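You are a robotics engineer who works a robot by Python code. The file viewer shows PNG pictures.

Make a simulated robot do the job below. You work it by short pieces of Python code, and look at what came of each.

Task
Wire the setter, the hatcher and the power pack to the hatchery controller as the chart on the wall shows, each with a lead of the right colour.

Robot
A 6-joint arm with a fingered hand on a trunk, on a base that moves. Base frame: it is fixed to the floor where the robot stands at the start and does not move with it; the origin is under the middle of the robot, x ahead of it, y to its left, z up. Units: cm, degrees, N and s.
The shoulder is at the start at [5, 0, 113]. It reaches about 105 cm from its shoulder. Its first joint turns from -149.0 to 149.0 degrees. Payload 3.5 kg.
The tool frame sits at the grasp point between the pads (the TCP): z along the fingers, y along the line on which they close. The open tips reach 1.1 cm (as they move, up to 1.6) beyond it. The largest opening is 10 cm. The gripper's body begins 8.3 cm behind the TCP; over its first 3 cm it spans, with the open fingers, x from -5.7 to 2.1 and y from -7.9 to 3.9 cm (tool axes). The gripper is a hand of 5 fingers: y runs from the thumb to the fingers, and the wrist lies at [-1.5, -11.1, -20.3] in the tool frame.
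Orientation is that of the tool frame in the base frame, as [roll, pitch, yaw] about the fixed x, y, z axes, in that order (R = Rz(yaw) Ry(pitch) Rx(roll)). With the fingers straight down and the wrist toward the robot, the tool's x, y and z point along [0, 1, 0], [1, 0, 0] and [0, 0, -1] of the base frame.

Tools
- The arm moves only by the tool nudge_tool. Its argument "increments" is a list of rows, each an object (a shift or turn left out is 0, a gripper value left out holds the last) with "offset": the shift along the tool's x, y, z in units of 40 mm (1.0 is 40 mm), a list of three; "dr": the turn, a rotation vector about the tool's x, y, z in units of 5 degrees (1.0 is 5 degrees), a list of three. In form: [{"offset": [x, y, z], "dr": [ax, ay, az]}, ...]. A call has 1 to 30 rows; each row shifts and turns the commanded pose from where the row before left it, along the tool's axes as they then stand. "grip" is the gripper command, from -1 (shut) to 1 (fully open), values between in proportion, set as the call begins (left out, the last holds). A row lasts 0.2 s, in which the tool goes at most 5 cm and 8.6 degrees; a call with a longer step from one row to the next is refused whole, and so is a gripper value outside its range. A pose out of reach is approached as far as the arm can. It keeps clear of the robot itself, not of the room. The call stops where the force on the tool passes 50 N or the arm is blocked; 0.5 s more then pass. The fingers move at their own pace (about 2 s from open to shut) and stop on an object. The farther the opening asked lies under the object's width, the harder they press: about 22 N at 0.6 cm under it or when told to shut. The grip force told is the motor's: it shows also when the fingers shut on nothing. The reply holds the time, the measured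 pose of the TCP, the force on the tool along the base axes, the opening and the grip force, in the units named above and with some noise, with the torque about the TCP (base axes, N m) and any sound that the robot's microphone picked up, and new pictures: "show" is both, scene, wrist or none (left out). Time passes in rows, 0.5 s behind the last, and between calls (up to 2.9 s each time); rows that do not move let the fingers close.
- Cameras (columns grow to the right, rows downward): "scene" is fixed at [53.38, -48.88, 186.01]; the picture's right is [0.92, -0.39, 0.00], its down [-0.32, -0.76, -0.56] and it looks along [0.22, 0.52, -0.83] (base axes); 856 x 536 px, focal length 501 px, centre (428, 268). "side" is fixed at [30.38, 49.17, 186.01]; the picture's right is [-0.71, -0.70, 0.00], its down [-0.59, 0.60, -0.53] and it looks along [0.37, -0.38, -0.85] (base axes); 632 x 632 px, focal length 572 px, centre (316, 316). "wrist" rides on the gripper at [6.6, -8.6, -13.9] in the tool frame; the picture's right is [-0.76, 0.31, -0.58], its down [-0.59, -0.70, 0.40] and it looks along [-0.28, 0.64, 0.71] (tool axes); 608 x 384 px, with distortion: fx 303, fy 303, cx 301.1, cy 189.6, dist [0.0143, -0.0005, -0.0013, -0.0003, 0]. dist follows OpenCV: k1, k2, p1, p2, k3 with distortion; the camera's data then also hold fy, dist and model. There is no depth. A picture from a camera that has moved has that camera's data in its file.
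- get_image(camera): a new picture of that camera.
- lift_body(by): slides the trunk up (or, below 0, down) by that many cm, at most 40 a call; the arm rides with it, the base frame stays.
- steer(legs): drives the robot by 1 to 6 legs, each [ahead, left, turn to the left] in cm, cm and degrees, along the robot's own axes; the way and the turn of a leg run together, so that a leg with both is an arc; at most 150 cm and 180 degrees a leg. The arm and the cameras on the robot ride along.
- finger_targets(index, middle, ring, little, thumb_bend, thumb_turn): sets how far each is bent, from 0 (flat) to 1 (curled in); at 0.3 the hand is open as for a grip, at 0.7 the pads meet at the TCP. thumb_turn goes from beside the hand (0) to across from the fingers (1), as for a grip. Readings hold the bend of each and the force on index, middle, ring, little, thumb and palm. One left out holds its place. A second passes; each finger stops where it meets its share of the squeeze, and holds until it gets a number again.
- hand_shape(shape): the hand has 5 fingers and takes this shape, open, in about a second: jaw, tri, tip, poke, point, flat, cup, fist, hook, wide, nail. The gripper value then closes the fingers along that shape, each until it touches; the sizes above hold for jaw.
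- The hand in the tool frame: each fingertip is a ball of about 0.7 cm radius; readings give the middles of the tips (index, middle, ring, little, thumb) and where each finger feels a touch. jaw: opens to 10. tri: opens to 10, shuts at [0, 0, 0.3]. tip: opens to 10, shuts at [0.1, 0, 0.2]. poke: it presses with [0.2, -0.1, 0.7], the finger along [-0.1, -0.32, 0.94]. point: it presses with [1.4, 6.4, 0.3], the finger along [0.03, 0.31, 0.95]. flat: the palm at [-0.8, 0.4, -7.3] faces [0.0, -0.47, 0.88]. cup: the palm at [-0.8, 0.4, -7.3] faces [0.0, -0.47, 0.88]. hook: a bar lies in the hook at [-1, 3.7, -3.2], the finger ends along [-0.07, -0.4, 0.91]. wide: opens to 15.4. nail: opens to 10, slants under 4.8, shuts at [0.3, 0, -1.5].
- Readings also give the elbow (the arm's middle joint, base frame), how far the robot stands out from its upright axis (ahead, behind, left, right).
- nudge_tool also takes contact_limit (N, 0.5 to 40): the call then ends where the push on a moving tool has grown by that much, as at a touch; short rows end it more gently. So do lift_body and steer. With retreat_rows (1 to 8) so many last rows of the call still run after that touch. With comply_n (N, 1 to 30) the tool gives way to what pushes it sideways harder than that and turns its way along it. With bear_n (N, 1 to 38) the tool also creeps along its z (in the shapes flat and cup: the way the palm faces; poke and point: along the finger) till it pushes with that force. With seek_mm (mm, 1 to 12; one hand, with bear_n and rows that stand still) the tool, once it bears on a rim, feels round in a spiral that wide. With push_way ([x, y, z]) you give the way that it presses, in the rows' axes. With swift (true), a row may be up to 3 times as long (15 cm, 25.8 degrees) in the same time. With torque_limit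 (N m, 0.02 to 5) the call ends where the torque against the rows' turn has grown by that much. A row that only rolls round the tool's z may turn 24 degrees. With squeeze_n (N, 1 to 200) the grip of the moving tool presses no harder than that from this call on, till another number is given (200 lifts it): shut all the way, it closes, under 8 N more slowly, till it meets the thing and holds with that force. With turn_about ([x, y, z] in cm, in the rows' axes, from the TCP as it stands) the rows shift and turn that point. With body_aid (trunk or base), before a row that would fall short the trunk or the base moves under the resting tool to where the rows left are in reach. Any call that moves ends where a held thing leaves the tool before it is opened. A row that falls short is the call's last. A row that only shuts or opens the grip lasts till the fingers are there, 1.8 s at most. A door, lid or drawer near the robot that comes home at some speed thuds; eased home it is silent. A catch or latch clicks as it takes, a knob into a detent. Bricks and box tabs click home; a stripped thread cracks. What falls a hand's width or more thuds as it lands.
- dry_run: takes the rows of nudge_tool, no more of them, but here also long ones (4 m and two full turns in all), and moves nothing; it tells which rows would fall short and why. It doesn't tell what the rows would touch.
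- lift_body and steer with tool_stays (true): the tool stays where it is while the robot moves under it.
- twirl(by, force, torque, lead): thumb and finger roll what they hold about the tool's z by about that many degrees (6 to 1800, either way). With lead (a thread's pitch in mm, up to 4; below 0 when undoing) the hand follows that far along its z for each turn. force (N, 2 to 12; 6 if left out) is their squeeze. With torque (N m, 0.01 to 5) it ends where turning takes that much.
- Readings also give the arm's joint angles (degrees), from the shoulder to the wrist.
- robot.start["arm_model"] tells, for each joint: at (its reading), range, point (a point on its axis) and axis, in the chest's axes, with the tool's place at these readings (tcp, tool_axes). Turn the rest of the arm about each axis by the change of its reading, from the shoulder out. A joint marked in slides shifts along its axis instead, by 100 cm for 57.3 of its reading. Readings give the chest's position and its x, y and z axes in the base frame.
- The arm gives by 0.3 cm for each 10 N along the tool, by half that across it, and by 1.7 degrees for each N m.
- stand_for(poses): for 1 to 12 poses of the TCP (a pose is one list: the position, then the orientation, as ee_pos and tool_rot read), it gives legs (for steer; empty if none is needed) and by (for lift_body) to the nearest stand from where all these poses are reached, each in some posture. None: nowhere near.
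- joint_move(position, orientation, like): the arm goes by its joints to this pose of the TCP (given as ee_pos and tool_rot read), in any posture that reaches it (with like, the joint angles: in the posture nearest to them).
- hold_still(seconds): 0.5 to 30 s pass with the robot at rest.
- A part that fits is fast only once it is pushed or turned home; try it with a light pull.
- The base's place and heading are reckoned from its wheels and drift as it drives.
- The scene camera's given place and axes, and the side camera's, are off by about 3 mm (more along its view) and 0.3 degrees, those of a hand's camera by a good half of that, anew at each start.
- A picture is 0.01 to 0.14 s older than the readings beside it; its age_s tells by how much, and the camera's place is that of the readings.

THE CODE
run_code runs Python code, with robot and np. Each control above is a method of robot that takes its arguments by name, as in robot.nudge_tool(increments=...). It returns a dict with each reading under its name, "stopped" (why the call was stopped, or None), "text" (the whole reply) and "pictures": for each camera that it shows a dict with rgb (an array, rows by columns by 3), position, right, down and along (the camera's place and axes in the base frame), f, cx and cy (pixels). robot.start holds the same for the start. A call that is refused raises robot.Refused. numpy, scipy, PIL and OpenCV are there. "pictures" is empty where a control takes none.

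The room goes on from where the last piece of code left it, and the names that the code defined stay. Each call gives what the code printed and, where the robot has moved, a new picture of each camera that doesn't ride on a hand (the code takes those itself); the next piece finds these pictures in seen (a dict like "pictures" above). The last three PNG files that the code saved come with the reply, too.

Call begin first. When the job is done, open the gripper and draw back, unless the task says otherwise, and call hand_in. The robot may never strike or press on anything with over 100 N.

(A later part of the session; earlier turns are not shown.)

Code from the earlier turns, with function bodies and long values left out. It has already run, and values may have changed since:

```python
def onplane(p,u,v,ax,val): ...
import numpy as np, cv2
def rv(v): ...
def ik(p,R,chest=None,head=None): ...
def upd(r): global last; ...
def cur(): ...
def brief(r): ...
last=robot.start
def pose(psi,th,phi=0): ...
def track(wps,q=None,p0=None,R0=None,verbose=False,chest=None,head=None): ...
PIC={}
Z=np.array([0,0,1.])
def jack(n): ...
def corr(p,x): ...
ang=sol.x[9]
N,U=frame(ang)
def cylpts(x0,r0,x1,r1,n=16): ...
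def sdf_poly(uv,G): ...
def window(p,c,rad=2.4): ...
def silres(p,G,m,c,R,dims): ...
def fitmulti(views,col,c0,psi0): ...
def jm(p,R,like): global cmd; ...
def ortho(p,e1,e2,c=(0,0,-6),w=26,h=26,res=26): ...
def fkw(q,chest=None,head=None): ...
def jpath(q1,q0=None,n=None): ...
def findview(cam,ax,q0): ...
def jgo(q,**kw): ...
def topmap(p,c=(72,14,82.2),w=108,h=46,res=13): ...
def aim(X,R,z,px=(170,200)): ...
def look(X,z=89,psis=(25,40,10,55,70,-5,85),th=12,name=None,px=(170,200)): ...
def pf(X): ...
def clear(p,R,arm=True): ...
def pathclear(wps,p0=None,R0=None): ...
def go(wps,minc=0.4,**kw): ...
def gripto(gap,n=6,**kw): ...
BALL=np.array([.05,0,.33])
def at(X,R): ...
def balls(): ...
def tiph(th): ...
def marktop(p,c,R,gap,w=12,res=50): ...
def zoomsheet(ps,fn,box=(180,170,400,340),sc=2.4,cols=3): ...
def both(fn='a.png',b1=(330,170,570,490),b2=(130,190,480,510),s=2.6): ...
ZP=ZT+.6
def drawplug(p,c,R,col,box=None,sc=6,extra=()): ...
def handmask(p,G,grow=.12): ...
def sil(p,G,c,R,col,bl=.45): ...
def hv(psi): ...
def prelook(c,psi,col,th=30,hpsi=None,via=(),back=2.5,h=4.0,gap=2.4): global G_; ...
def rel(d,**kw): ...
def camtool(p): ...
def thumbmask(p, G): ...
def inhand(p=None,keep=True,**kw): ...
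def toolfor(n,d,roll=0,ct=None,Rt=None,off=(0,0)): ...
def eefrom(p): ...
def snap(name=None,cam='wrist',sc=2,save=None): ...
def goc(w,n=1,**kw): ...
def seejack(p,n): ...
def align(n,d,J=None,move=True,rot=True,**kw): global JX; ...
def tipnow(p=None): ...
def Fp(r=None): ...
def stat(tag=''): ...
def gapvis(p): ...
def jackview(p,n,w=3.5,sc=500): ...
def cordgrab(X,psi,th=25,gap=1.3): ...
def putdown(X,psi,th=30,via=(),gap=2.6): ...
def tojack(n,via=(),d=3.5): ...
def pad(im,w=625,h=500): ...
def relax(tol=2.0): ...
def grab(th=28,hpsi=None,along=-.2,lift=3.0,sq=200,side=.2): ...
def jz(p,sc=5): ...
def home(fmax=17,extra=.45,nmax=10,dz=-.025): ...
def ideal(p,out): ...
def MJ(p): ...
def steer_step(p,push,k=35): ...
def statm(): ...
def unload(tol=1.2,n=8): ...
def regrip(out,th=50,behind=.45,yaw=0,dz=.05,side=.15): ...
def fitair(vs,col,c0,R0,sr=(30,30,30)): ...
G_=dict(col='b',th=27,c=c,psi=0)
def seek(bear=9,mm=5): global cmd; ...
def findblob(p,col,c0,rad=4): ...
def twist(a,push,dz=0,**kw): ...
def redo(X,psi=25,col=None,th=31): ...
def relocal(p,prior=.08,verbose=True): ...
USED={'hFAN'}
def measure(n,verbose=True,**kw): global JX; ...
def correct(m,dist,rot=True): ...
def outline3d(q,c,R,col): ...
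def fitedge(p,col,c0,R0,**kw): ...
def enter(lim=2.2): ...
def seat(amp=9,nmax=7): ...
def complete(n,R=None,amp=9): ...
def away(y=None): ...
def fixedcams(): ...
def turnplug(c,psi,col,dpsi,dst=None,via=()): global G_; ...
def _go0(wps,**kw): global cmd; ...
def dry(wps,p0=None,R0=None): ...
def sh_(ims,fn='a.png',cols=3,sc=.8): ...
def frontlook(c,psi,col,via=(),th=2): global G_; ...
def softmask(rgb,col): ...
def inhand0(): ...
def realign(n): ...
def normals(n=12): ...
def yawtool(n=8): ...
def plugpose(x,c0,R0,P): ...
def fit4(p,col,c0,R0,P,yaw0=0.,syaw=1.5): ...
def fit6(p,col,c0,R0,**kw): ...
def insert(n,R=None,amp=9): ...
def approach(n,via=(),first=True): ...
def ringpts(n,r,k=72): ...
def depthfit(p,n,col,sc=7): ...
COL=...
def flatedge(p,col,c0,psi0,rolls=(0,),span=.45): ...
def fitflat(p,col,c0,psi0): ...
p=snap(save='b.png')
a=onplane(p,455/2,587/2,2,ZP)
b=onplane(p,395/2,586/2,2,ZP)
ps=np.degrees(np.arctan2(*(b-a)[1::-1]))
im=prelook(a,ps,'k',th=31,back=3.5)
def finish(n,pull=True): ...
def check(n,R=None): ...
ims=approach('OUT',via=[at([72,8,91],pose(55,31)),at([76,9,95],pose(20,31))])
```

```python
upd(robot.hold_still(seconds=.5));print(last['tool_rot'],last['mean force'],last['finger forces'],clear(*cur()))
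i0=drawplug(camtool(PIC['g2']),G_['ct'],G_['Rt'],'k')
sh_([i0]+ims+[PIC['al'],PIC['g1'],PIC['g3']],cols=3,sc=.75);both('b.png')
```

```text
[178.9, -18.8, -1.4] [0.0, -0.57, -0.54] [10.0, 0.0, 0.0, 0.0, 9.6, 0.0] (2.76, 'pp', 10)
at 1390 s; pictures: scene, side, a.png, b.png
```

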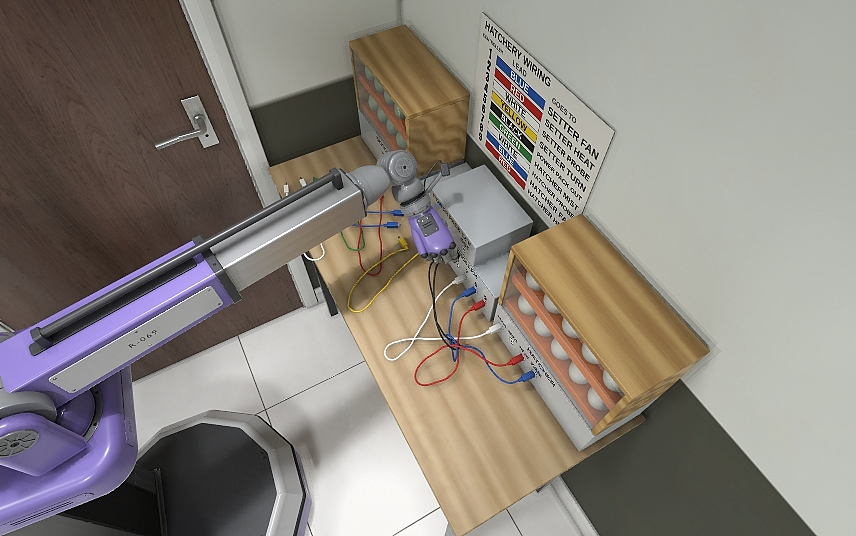

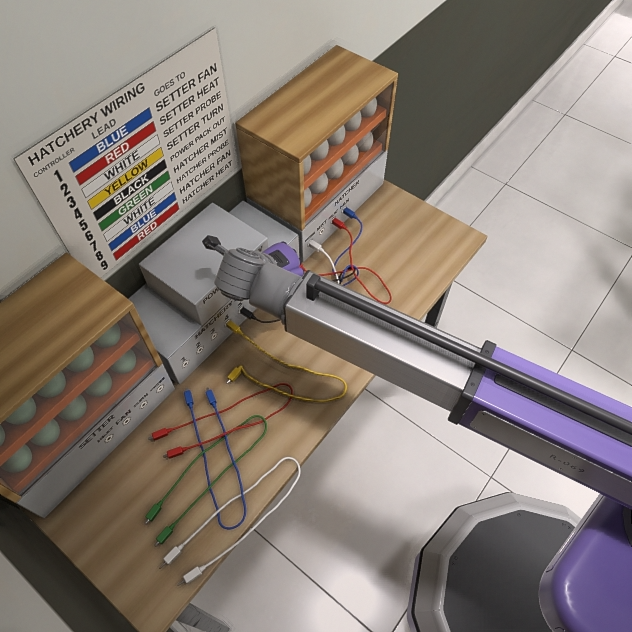

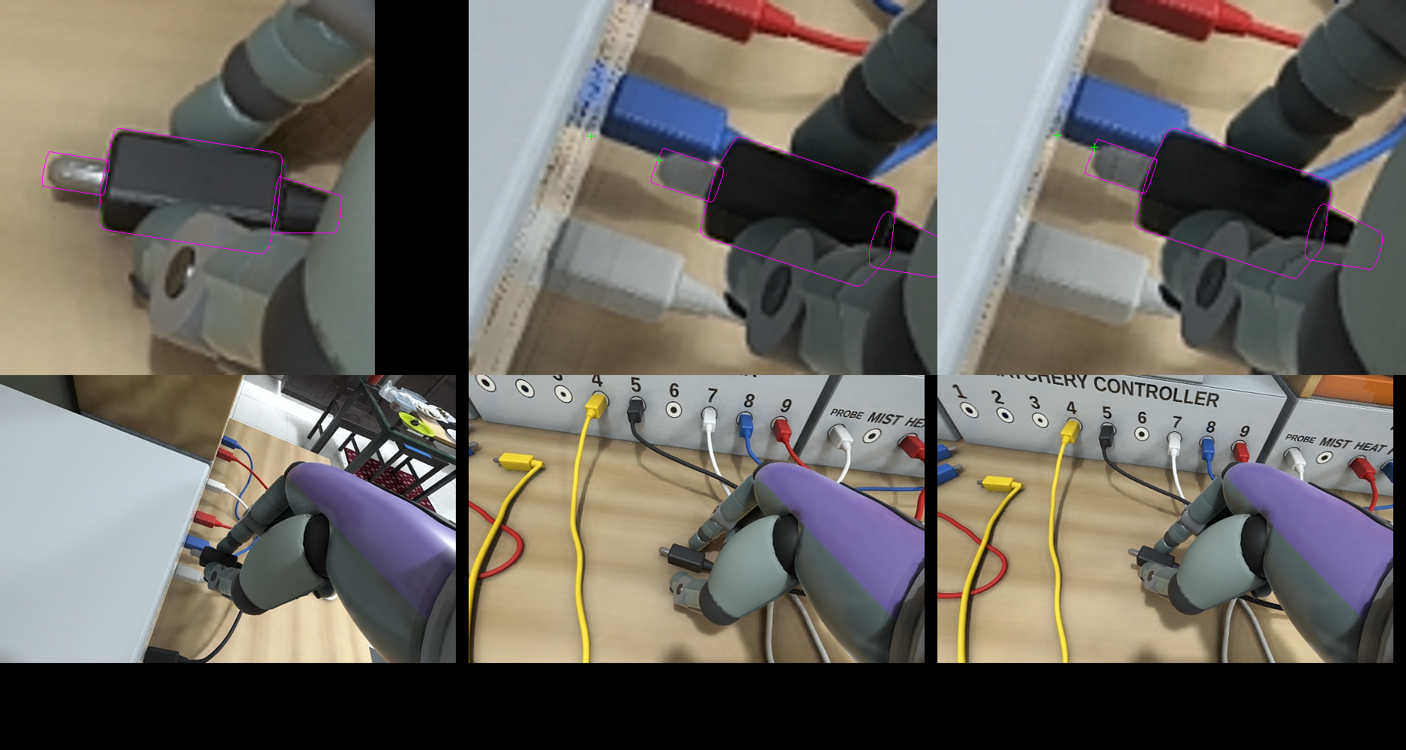

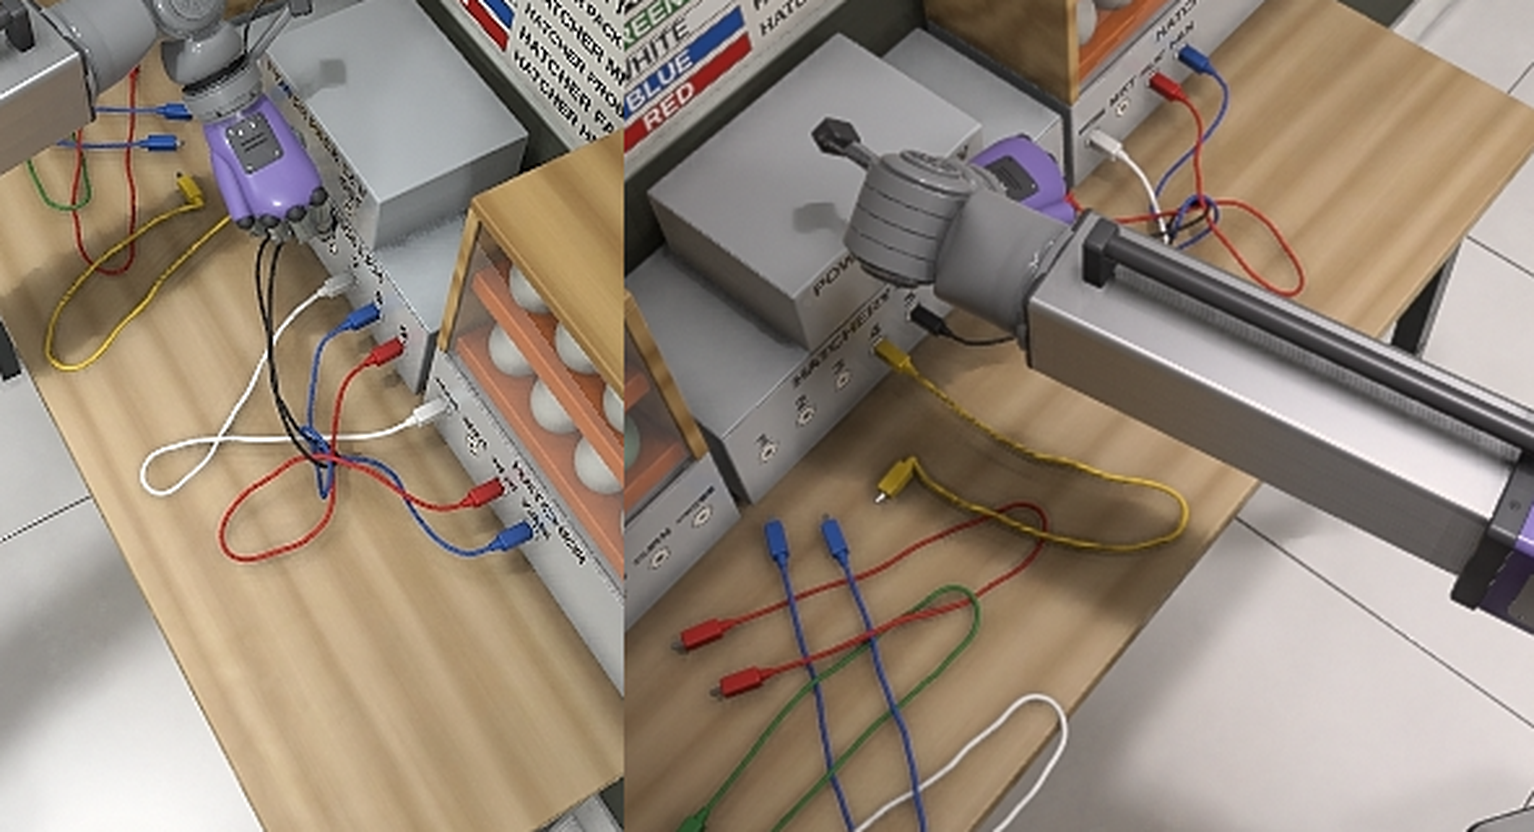

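```python
def grab2(th=31,hpsi=None,along=-.35,lift=3.0,yc=.05,close=True):
    c,psi=G_['c'],G_['psi'];dh=0 if hpsi is None else hpsi-psi;R=pose(psi+dh,th);X=c+hv(psi)*along-R[:,1]*yc
    X=np.r_[X[:2],0];G_['th']=th;col=G_['col']
    goc(at(X+Z*(tiph(th)+1.4),R),step=1.0)
    r=rel([0,0,-.95],step=.3,contact_limit=3);upd(robot.hold_still(seconds=.5));p=snap('g0');e,Rw=p['ee']
    o=flatedge(p,col,c,psi,span=.36)[0];c,psi=o[2],o[3];G_.update(c=c,psi=psi)
    d=c+hv(psi)*along-Rw[:,1]*yc-(e+Rw@BALL);d[2]=0;print('centring',d@hv(psi),d@Rw[:,1],'psi',round(psi,1),round(o[0],1))
    assert np.linalg.norm(d)<.7
    rel(d,step=.2)
    for i in range(9):
        r=rel([0,0,-.1 if i else -.2],step=.1)
        upd(robot.hold_still(seconds=.5));ff=last['finger forces']
        if ff[0]+ff[4]>1.8 or last['mean force'][2]>2.0: break
    print('down',balls()[:,2],last['finger forces'],last['mean force'],last.get('touch'))
    s1=snap('g1')
    if not close: return [s1]
    r=gripto(0,n=7,squeeze_n=200);brief(r)
    s2=snap('g2');inhand0();i2=drawplug(camtool(s2),G_['ct'],G_['Rt'],col)
    if lift:
        r=rel([0,0,lift],step=.6);upd(robot.hold_still(seconds=.5));print('lifted',last['finger_gap'],last['gripper_force'],last['fingertips'][0],last['fingertips'][4])
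    s3=snap('g3');return [drawplug(p,c,rv([0,0,psi]),col),i2,drawplug(camtool(s3),G_['ct'],G_['Rt'],col)]
rel(-N*4,step=.8)
putdown([72,8],50,31,via=[at([74,8,91],pose(35,31))],gap=2.8)
rel(-hv(50)*3.5,step=1.5,grip=2.4/5-1);upd(robot.hold_still(seconds=.6));p=snap(save='a.png')
print(findblob(p,'k',np.array([72,8])))
```

```text
down [82.99 82.95] False
[(array([71.74,  7.91, 82.68]), np.float64(53.755526803986655))]
at 1403 s; pictures: scene, side, a.png
```

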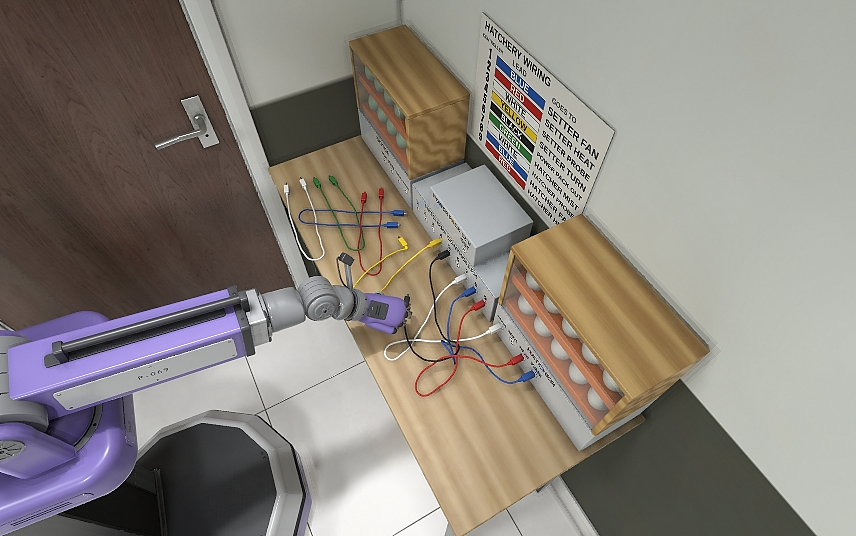

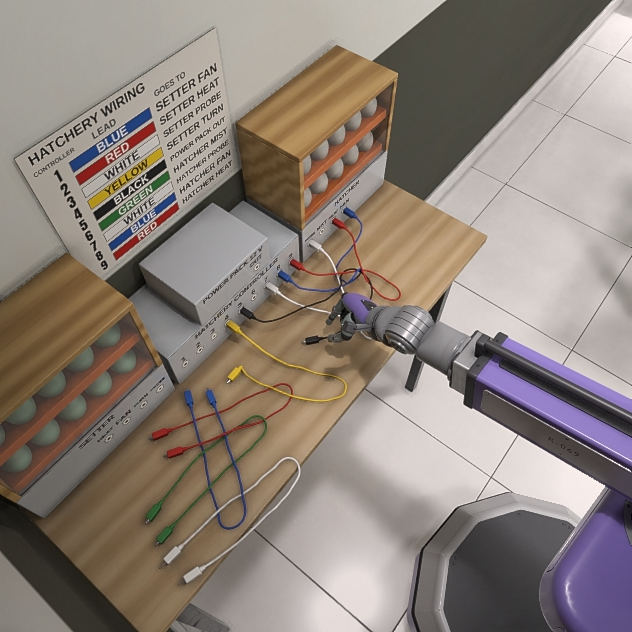

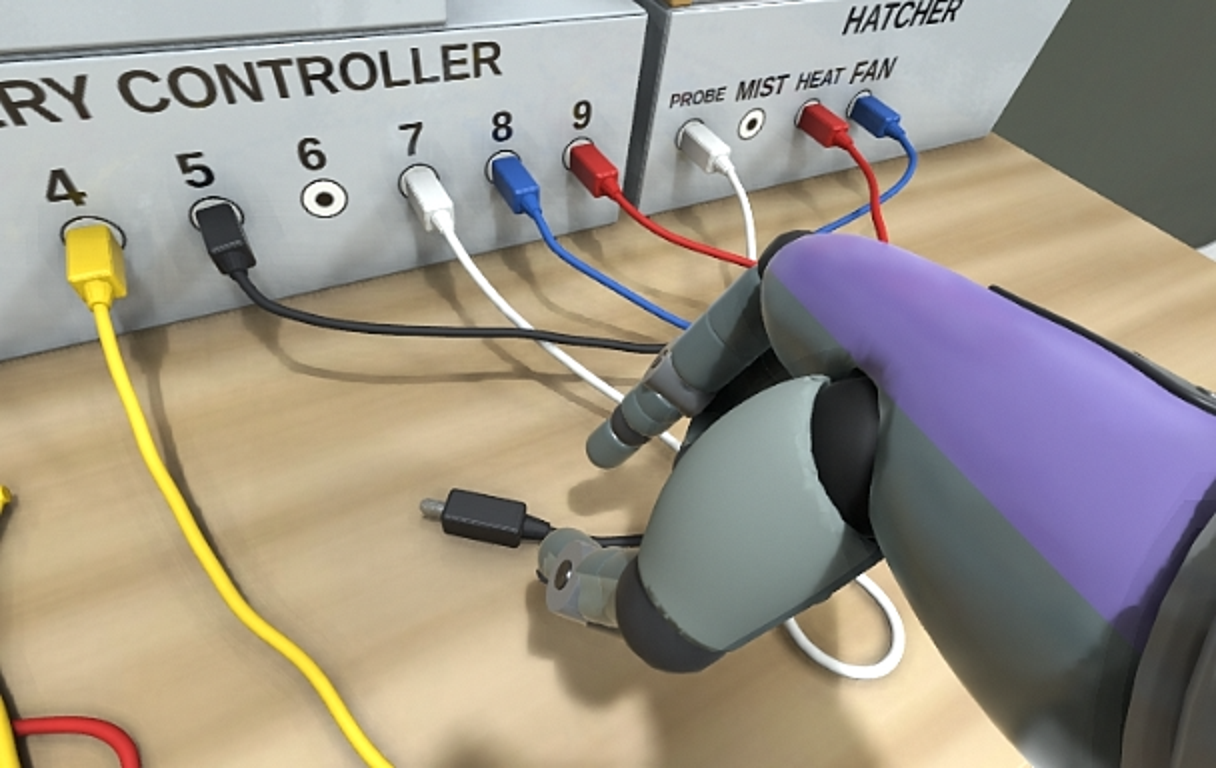

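```python
c,ps,e=fitflat(p,'k',np.array([71.74,7.91,ZP]),56);print(c,ps,e);G_=dict(c=c,psi=ps,col='k')
t=track([at(c+Z*2,pose(ps,41)),at(c+Z*.4,pose(ps,41))]);print(t[0],t[2])
if t[0]>1:
    ims=grab2(th=41);sh_(ims,cols=3,sc=.7)
```

```text
[71.95  8.21 82.68] 57.52160782388576 0.02625144676642096
3.2 [ -1.95  72.82   0.     2.36  15.26 -20.72  37.04]
centring -0.09527145089803786 -0.10986354786100998 psi 57.6 -7.4
down [82.97 83.1 ] [0.0, 0.0, 0.1, 0.0, 2.8, 0.0] [-0.41, 0.0, 1.76] [None, None, None, None, [-0.53, -2.01, 1.17]]
t 1415.5 pos [71.37, 7.68, 83.22] rot [179.7, -40.7, 57.3] F [0.4, -0.8, 0.2] gap 0.74 gf 9.8 ff [9.9, 0.1, 0.0, 0.1, 10.7, 0.0] q [-1.8, 72.6, 0.0, 2.1, 14.1, -20.4, 38.0]   
in hand [ 0.14 -0.07  0.74] [0.02 0.07 0.   0.   0.   3.48] -7.785247826216753
lifted 0.73 10.3 [0.09, 1.29, 0.38] [0.1, -1.03, 0.26]
at 1418 s; pictures: scene, side, a.png
```

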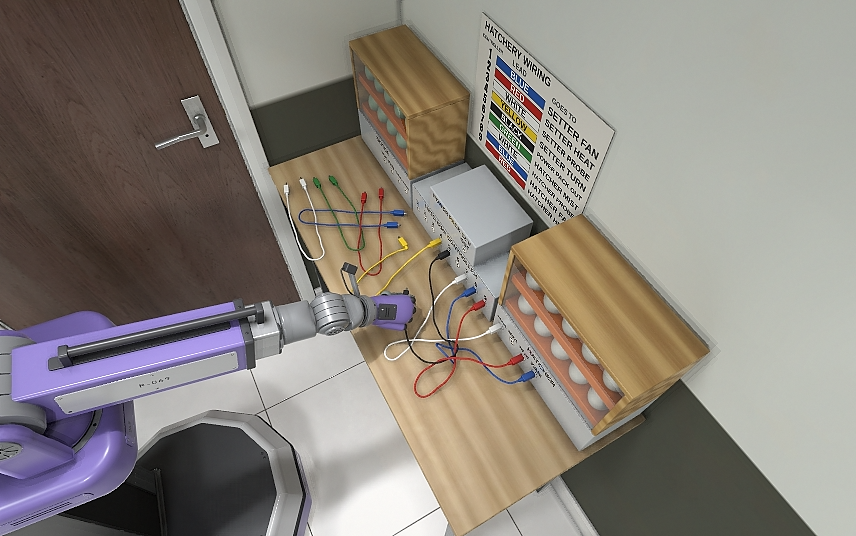

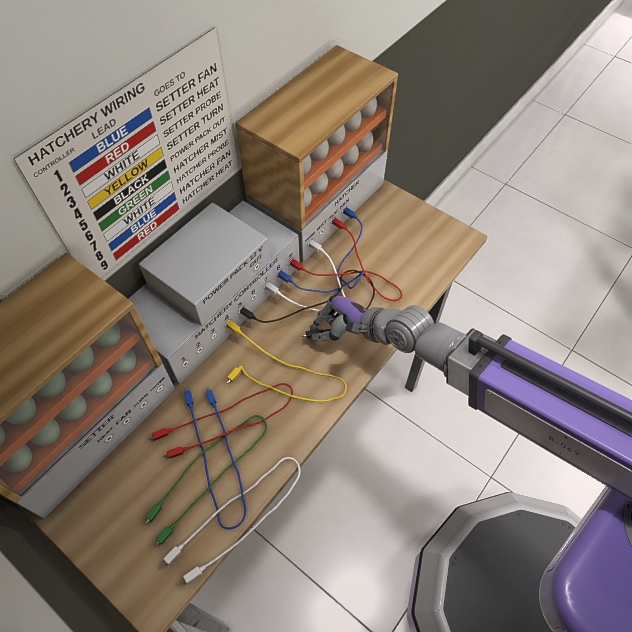

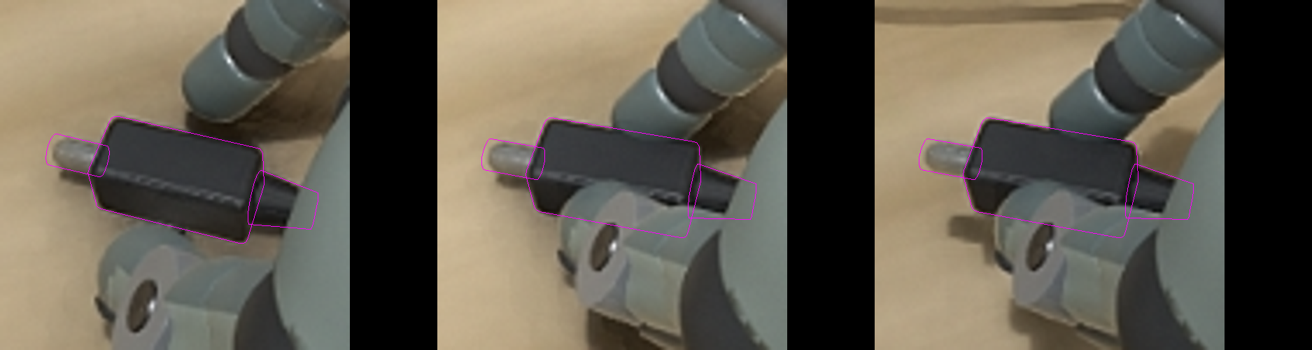

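```python
ims=approach('OUT',via=[at([73,8.5,91],pose(40,41)),at([76,9,95],pose(18,41))])
upd(robot.hold_still(seconds=.5));print(last['tool_rot'],last['mean force'],last['finger forces'],clear(*cur()));sh_(ims+[PIC['al']],cols=3,sc=.7)
```

```text
in hand [ 0.14 -0.07  0.74] [0.02 0.07 0.   0.   0.   3.48] -7.785247826216753
  go in 3.68 right 0.07 up -0.23 | yaw 0.7 pitch 8.3 | shift [ 0.06 -0.02 -3.05  7.94] err -7.989 score 0.89 ybias -0.22
  go in 1.27 right -0.02 up 0.03 | yaw 0.6 pitch -0.7 | shift [ 0.05 -0.03 -2.5   6.91] err -8.985 score 0.85 ybias -0.21
   rings ['c6', 'OUT'] shift in,right,up [-0.04  0.08  0.05] res 0.6
  go in 0.74 right 0.25 up -0.08 | yaw 2.9 pitch -2.5 | shift [0.   0.01 0.24 4.66] err -9.057 score 0.77 ybias -0.22
   rings ['c6', 'OUT'] shift in,right,up [-0.03 -0.01  0.01] res 0.6
  go in 0.48 right -0.07 up -0.02 | yaw -0.7 pitch 2.8 | shift [ 0.03  0.01 -0.24  7.38] err -8.483 score 0.80 ybias -0.20
[179.7, -36.2, 1.6] [-0.42, -0.64, -0.45] [9.9, 0.1, 0.0, 0.0, 9.4, 0.0] (3.17, 'pp', 0)
at 1431 s; pictures: scene, side, a.png
```

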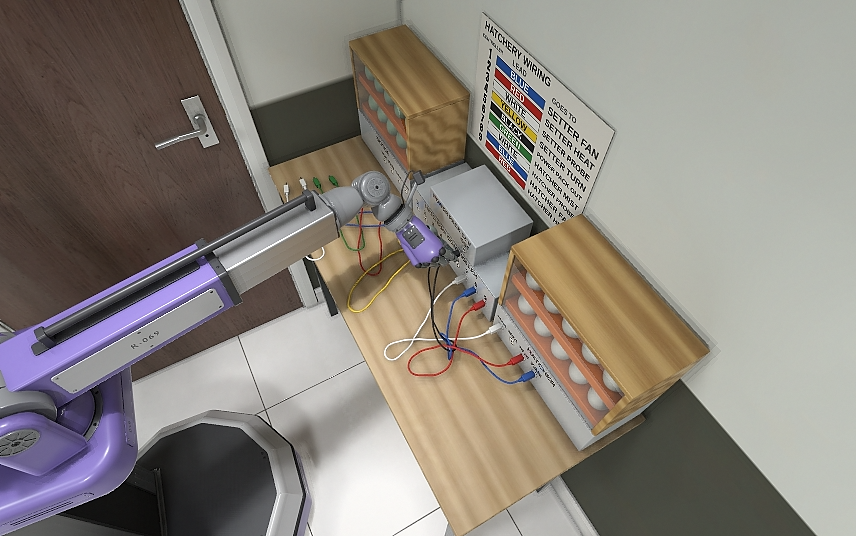

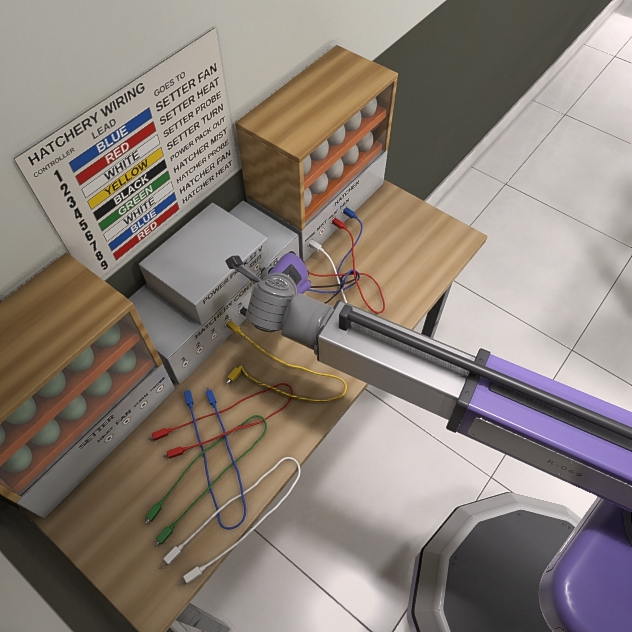

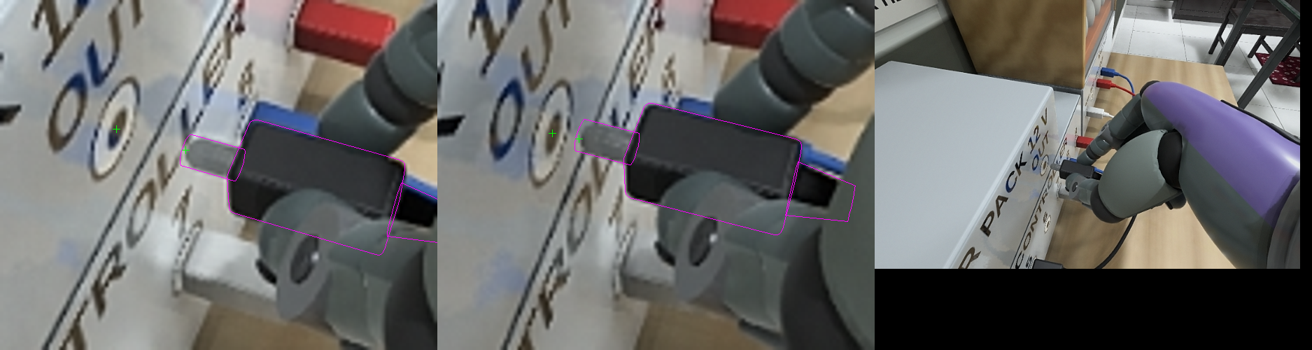

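```python
ims,ok=insert('OUT');print(ok);sh_(ims,cols=3,sc=.7);both('b.png')
```

```text
[stop] stopped in row 11: the force on the tool changed by as much as was ask [0.2, 0.6, 0.3]
 tip in,right,up [ 0.14 -0.12  0.18] F [-0.86 -1.45  0.46] ff 9.3 11.0 gap 1.53
 tip in,right,up [ 0.22 -0.31 -0.09] F [-2.6  -1.42  0.01] ff 20.2 21.5 gap 0.61
 tip in,right,up [ 0.3  -0.16  0.16] F [-5.07 -0.84 -0.32] ff 20.6 20.8 gap 0.61
after entry shift (x,y,yaw,pitch) [-0.09 -0.02  0.43  4.19]
DOUBT
False
at 1437 s; pictures: scene, side, a.png, b.png
```

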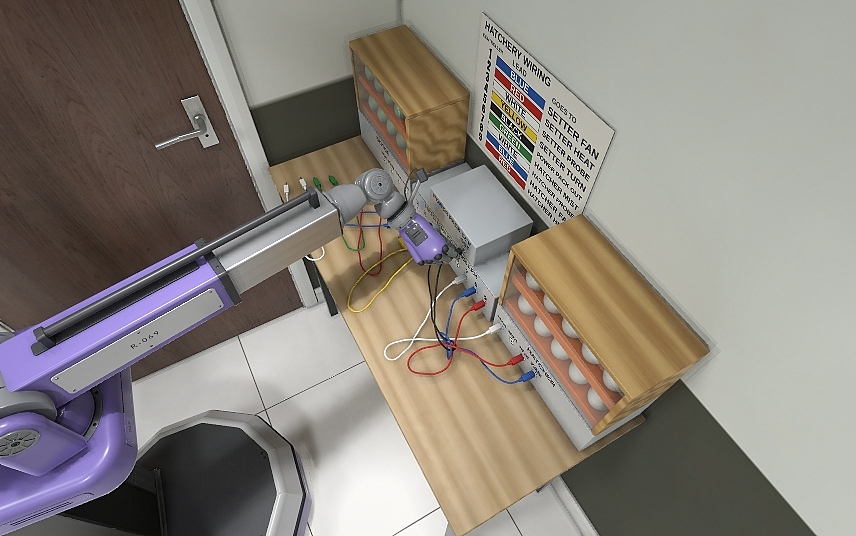

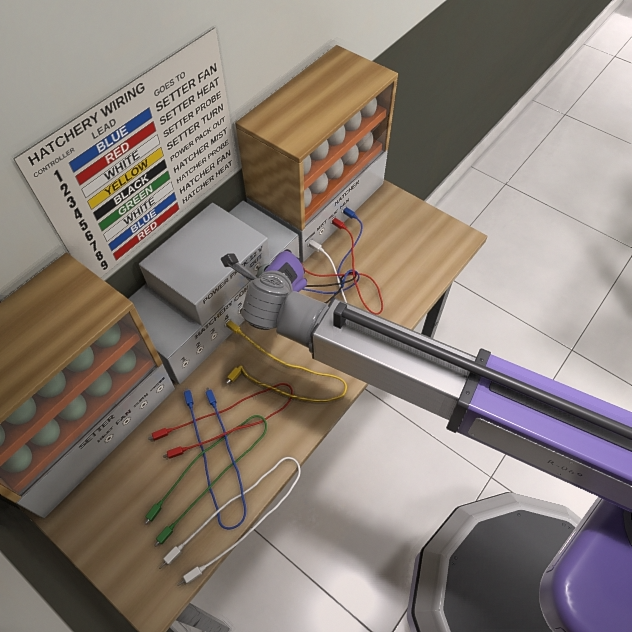

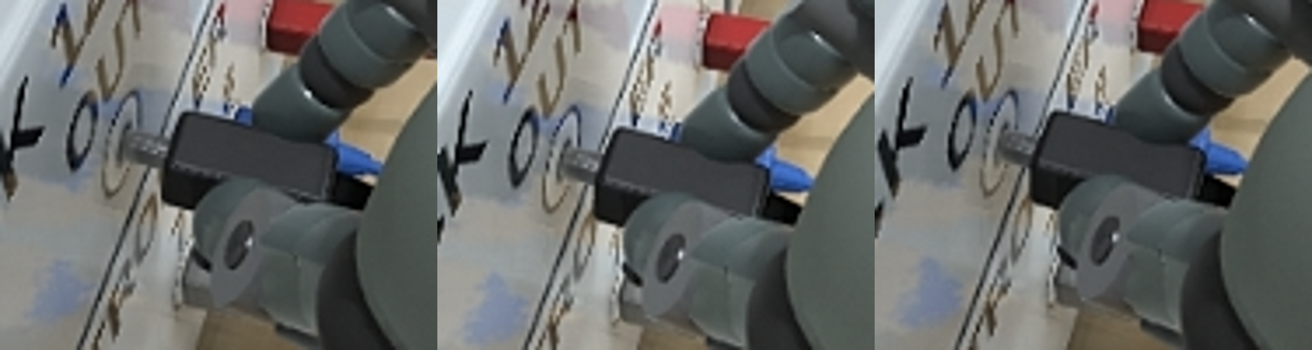

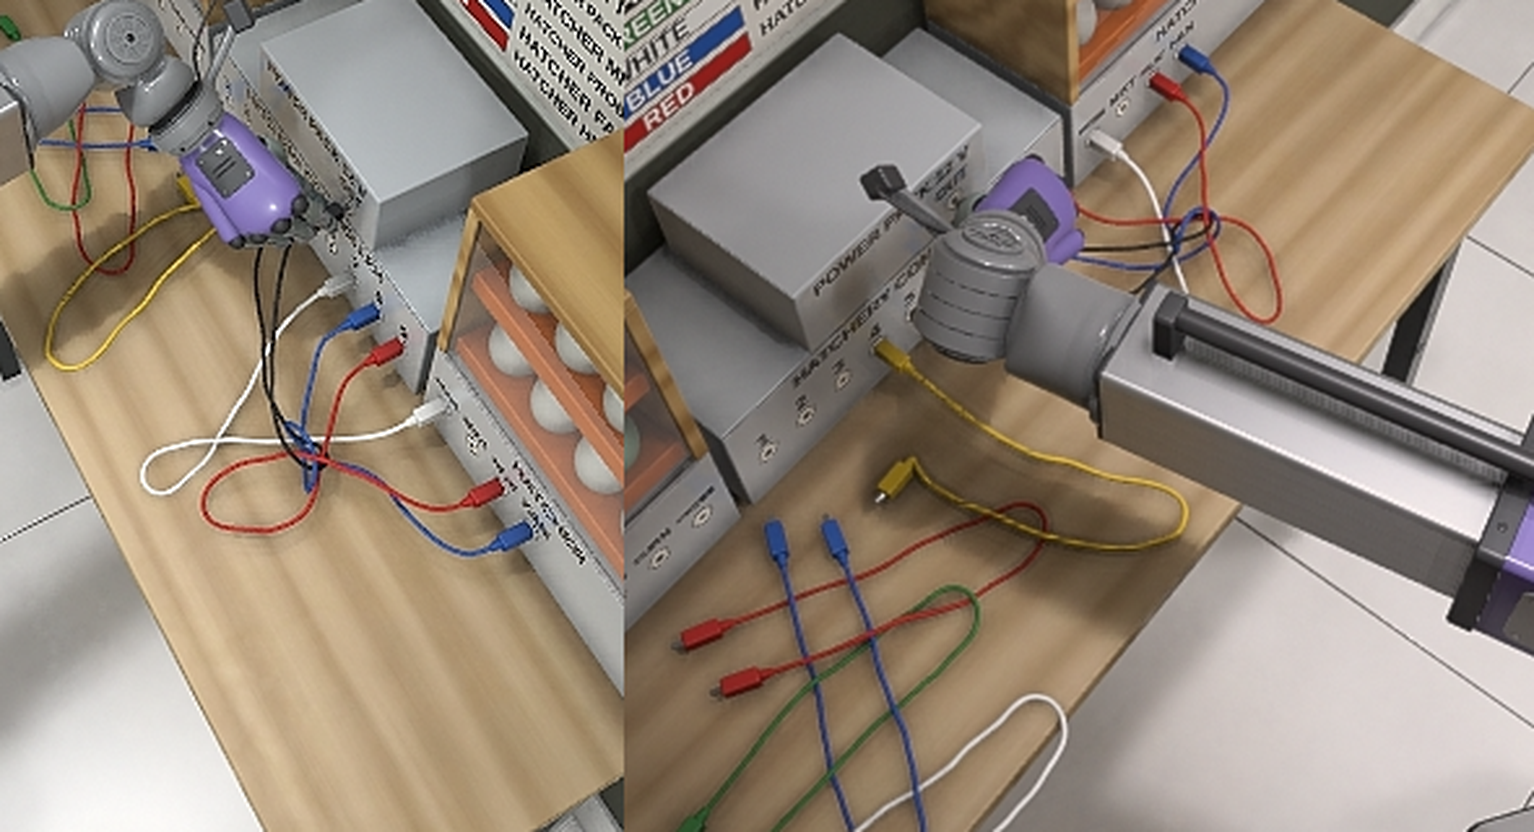

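```python
def probe():
    twist([9,0,-9,0],.3,0);p=stat();c,Rr,x,err=fit6(p,G_['col'],G_['c1'],G_['R1']);print('slip',x);return jz(p,7)
i0=jz(snap(),7);i1=probe();sh_([i0,i1],cols=2,sc=1)
```

```text
tip in,right,up [ 0.53 -0.19  0.15] F [-6.49 -0.25  0.21] ff 20.6 21.2 gap 0.6
slip [-0.11 -0.02  1.94  4.06]
at 1440 s; pictures: scene, side, a.png
```

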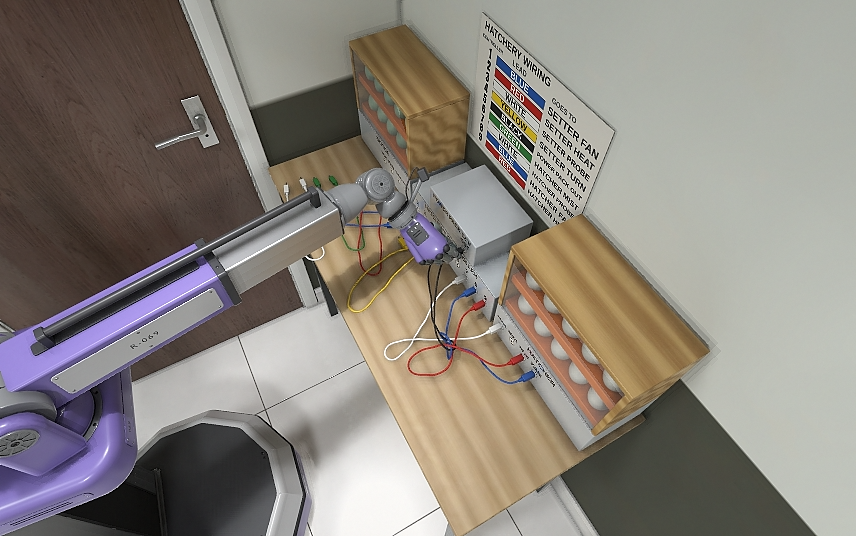

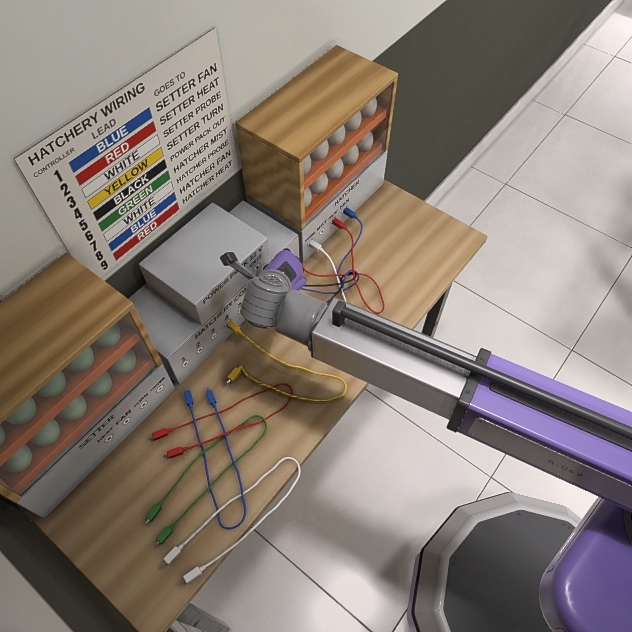

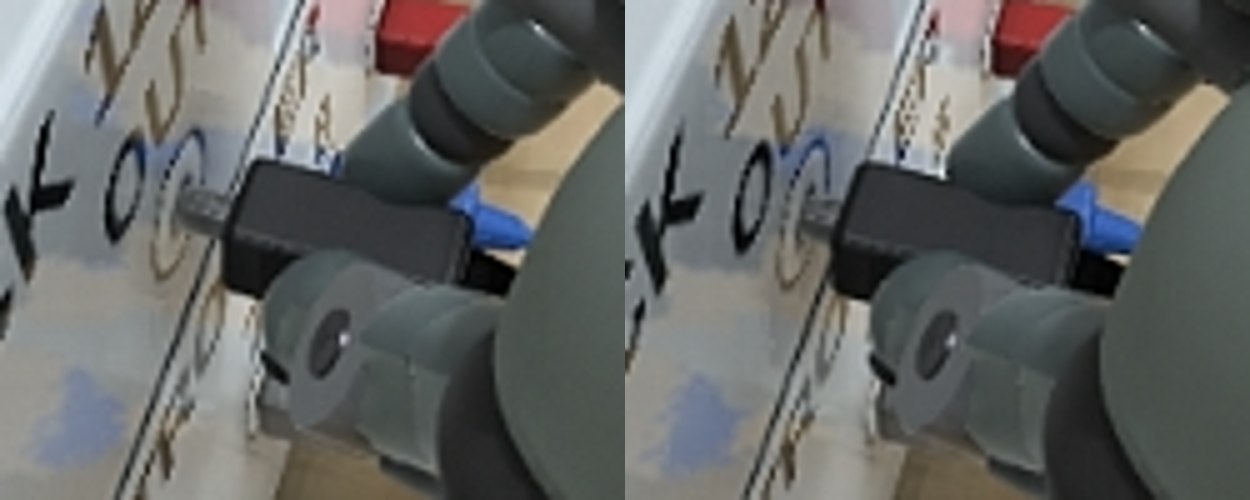

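```python
ims,ok=complete('OUT');print(ok);sh_(ims,cols=3,sc=.7);both('b.png')
```

```text
tip in,right,up [ 0.89 -0.18  0.35] F [-10.27  -1.66   1.46] ff 19.8 21.5 gap 0.62
 tip in,right,up [ 1.17 -0.16  0.29] F [-10.24  -2.76   2.92] ff 19.5 22.6 gap 0.68
 tip in,right,up [ 1.18 -0.19  0.26] F [-11.53  -2.77   2.85] ff 20.4 22.8 gap 0.86
 tip in,right,up [ 1.49 -0.14  0.25] F [-14.93  -2.24   3.55] ff 20.1 21.9 gap 0.92
unloaded [-0.78  0.3   0.76]
pull tip in,right,up [ 1.21 -0.23  0.17] F [ 2.   -0.45  1.15] ff 19.1 19.3 gap 0.84
again tip in,right,up [ 1.3  -0.27  0.28] F [-4.72 -0.89  0.52] ff 19.3 19.7 gap 0.81
again tip in,right,up [ 1.32 -0.25  0.26] F [-6.05 -0.59  1.21] ff 19.5 19.7 gap 0.82
again tip in,right,up [ 1.36 -0.15  0.28] F [-9.57  0.54  0.98] ff 20.3 19.7 gap 0.82
again tip in,right,up [ 1.48 -0.25  0.25] F [-13.25   0.99   0.27] ff 20.4 19.4 gap 0.82
unloaded [-0.27  1.05  0.53]
OUT ring shift [-2.4  1.2] -64 gap 0.04 roll 10 yaw,pitch [-0.8 -0.3]
True
at 1475 s; pictures: scene, side, a.png, b.png
```

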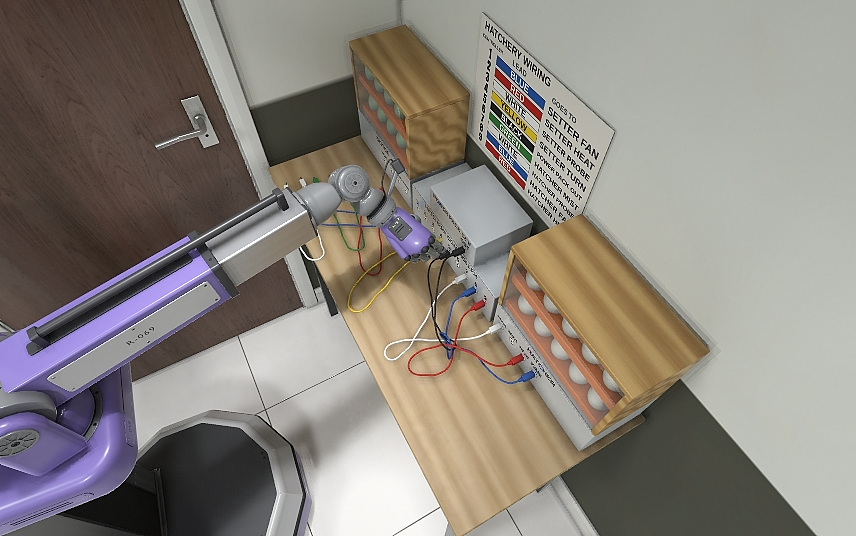

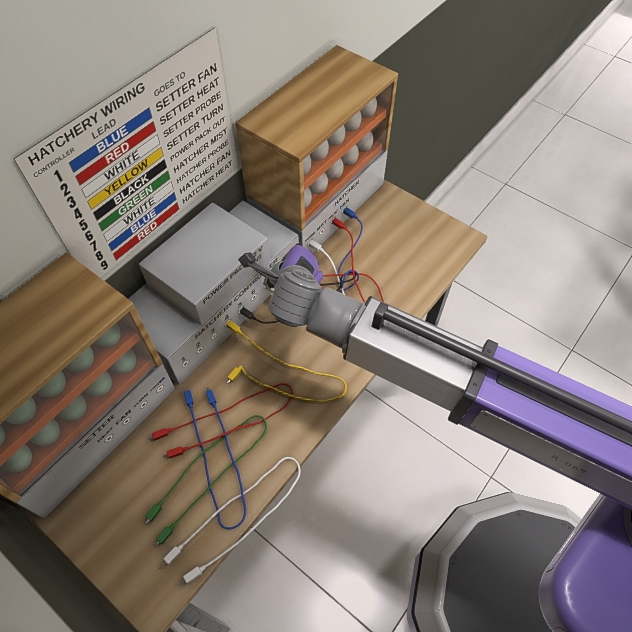

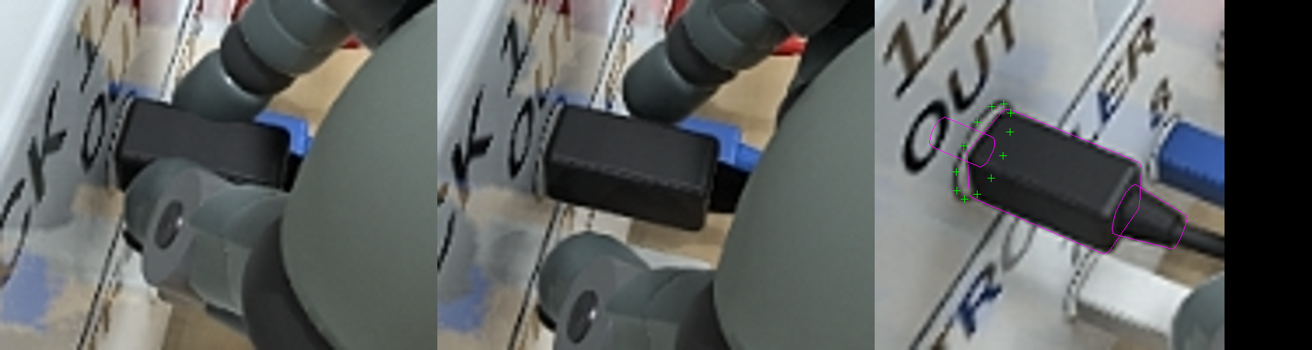

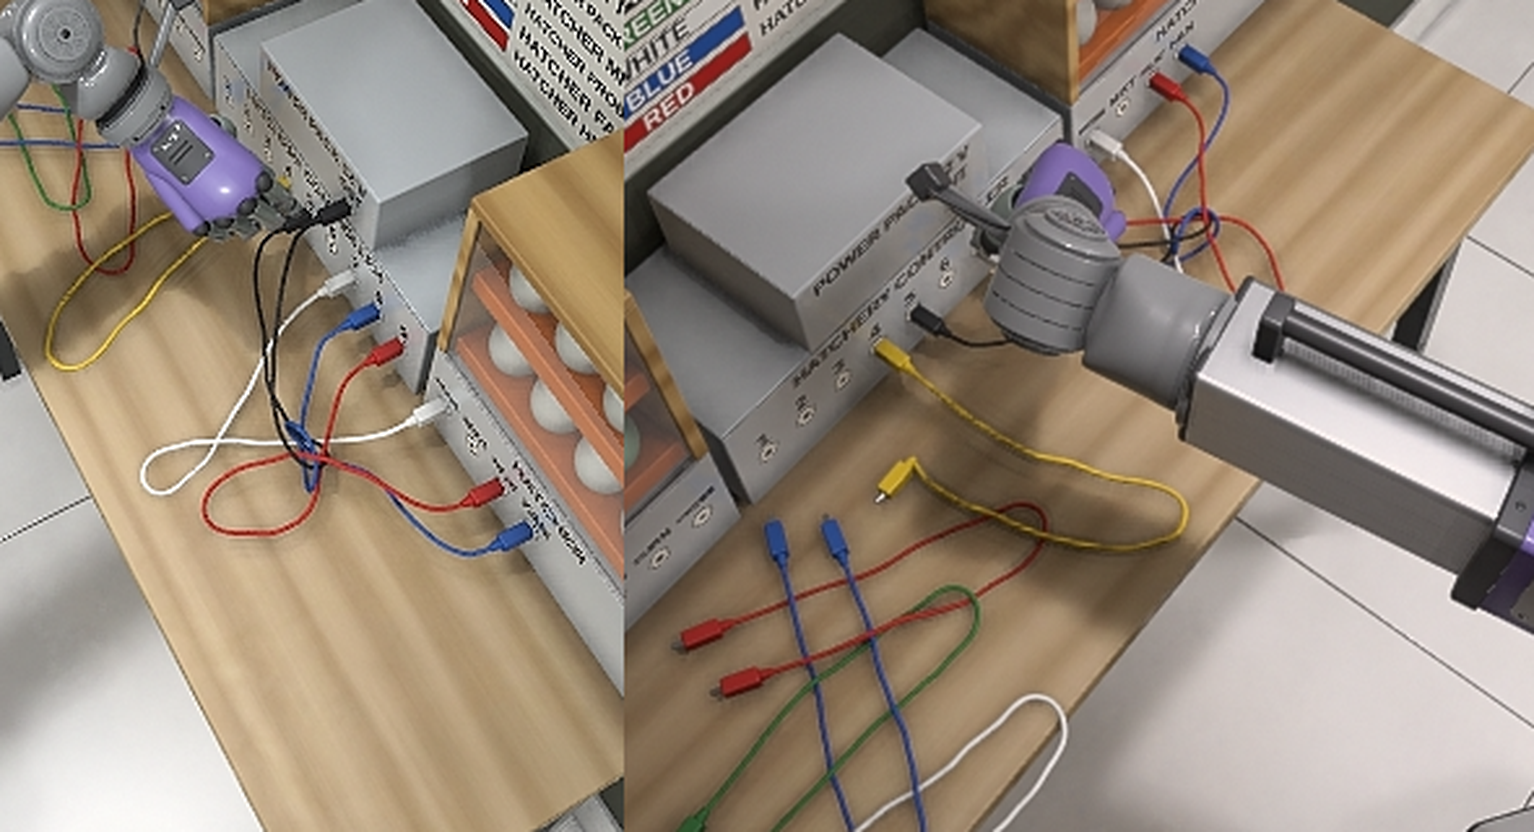

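```python
rel([-6,2,2],step=1.5)
def insertpose(n,th,roll=0,d=1.7):
    R=rv(N*roll)@pose(ang,th);return at(jack(n)-N*d+Z*.3,R)
print(ik(*insertpose('sHEAT',31)))
for n in('sHEAT','sFAN','sTURN','sPROBE','c1','c6','hMIST'):
    for th,ro in((31,0),(38,0),(38,9),(38,-9),(38,18)):
        w=insertpose(n,th,ro);o=ik(*w)
        print(n,th,ro,clear(*w),np.round(o[0] if np.ndim(o)>1 or isinstance(o,tuple) else o,0))
```

```text
[array([-43.49,  83.92,   0.  ,  22.16, 133.34,  88.11, -38.38]), array([-43.49,  83.92,   0.  ,  22.16, -46.66, -88.11, 141.62])]
sHEAT 31 0 (1.3, 'lwall', 16) [-43.  84.   0.  22. 133.  88. -38.]
sHEAT 38 0 (1.3, 'lwall', 16) [-44.  83.   0.  21. 129.  85. -32.]
sHEAT 38 9 (1.78, 'setter', 0) [-43.  84.   0.  20. 135.  80. -31.]
sHEAT 38 -9 (-0.96, 'lwall', 16) [-45.  82.   0.  22. 122.  89. -35.]
sHEAT 38 18 (1.78, 'setter', 0) [-41.  84.   0.  19. 142.  75. -29.]
sFAN 31 0 (1.58, 'setter', 17) [-41.  84.   0.  21. 133.  86. -40.]
sFAN 38 0 (1.78, 'setter', 0) [-42.  83.   0.  20. 129.  83. -34.]
sFAN 38 9 (1.78, 'setter', 0) [-41.  83.   0.  19. 135.  78. -32.]
sFAN 38 -9 (1.78, 'setter', 0) [-43.  81.   0.  21. 122.  87. -36.]
sFAN 38 18 (1.78, 'setter', 0) [-39.  84.   0.  18. 142.  73. -31.]
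sTURN 31 0 (1.58, 'setter', 17) [-39.  84.   0.  19. 133.  84. -41.]
sTURN 38 0 (1.78, 'setter', 0) [-40.  82.   0.  19. 128.  81. -35.]
sTURN 38 9 (1.78, 'setter', 0) [-38.  83.   0.  18. 136.  76. -34.]
sTURN 38 -9 (1.78, 'setter', 0) [-41.  81.   0.  19. 122.  85. -37.]
sTURN 38 18 (1.78, 'setter', 0) [-36.  84.   0.  17. 143.  72. -33.]
sPROBE 31 0 (1.58, 'setter', 17) [-36.  83.   0.  18. 133.  82. -43.]
sPROBE 38 0 (1.78, 'setter', 0) [-37.  82.   0.  17. 128.  79. -37.]
sPROBE 38 9 (1.78, 'setter', 0) [-35.  83.   0.  16. 136.  74. -36.]
sPROBE 38 -9 (1.78, 'setter', 0) [-38.  81.   0.  18. 121.  83. -38.]
sPROBE 38 18 (1.78, 'setter', 0) [-34.  84.   0.  16. 143.  70. -35.]
c1 31 0 (1.58, 'setter', 17) [-32.  83.   0.  16. 133.  79. -46.]
c1 38 0 (1.78, 'ctrl', 0) [-33.  82.   0.  15. 128.  75. -39.]
c1 38 9 (1.78, 'ctrl', 0) [-31.  83.   0.  15. 136.  71. -39.]
c1 38 -9 (1.78, 'ctrl', 0) [-34.  80.   0.  16. 121.  79. -40.]
c1 38 18 (1.78, 'ctrl', 0) [-29.  84.   0.  14. 144.  67. -39.]
c6 31 0 (1.62, 'ctrl', 0) [-17.  82.   0.  13. 134.  68. -56.]
c6 38 0 (1.78, 'ctrl', 0) [-17.  81.   0.  12. 130.  63. -49.]
c6 38 9 (1.78, 'ctrl', 0) [-15.  82.   0.  11. 139.  60. -51.]
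c6 38 -9 (1.78, 'ctrl', 0) [-19.  79.   0.  12. 120.  66. -47.]
c6 38 18 (1.78, 'ctrl', 0) [-13.  83.   0.  11. 149.  58. -54.]
hMIST 31 0 (1.62, 'hatcher', 0) [  2.  82.   0.  12. 139.  55. -71.]
hMIST 38 0 (1.78, 'hatcher', 0) [  2.  81.   0.  11. 135.  48. -64.]
hMIST 38 9 (1.78, 'hatcher', 0) [  4.  82.   0.  12. 148.  48. -70.]
hMIST 38 -9 (1.78, 'hatcher', 0) [  0.  79.   0.  11. 123.  49. -58.]
hMIST 38 18 (1.78, 'hatcher', 0) [  7.  83.   0.  12. 160.  49. -76.]
at 1476 s; pictures: scene, side
```

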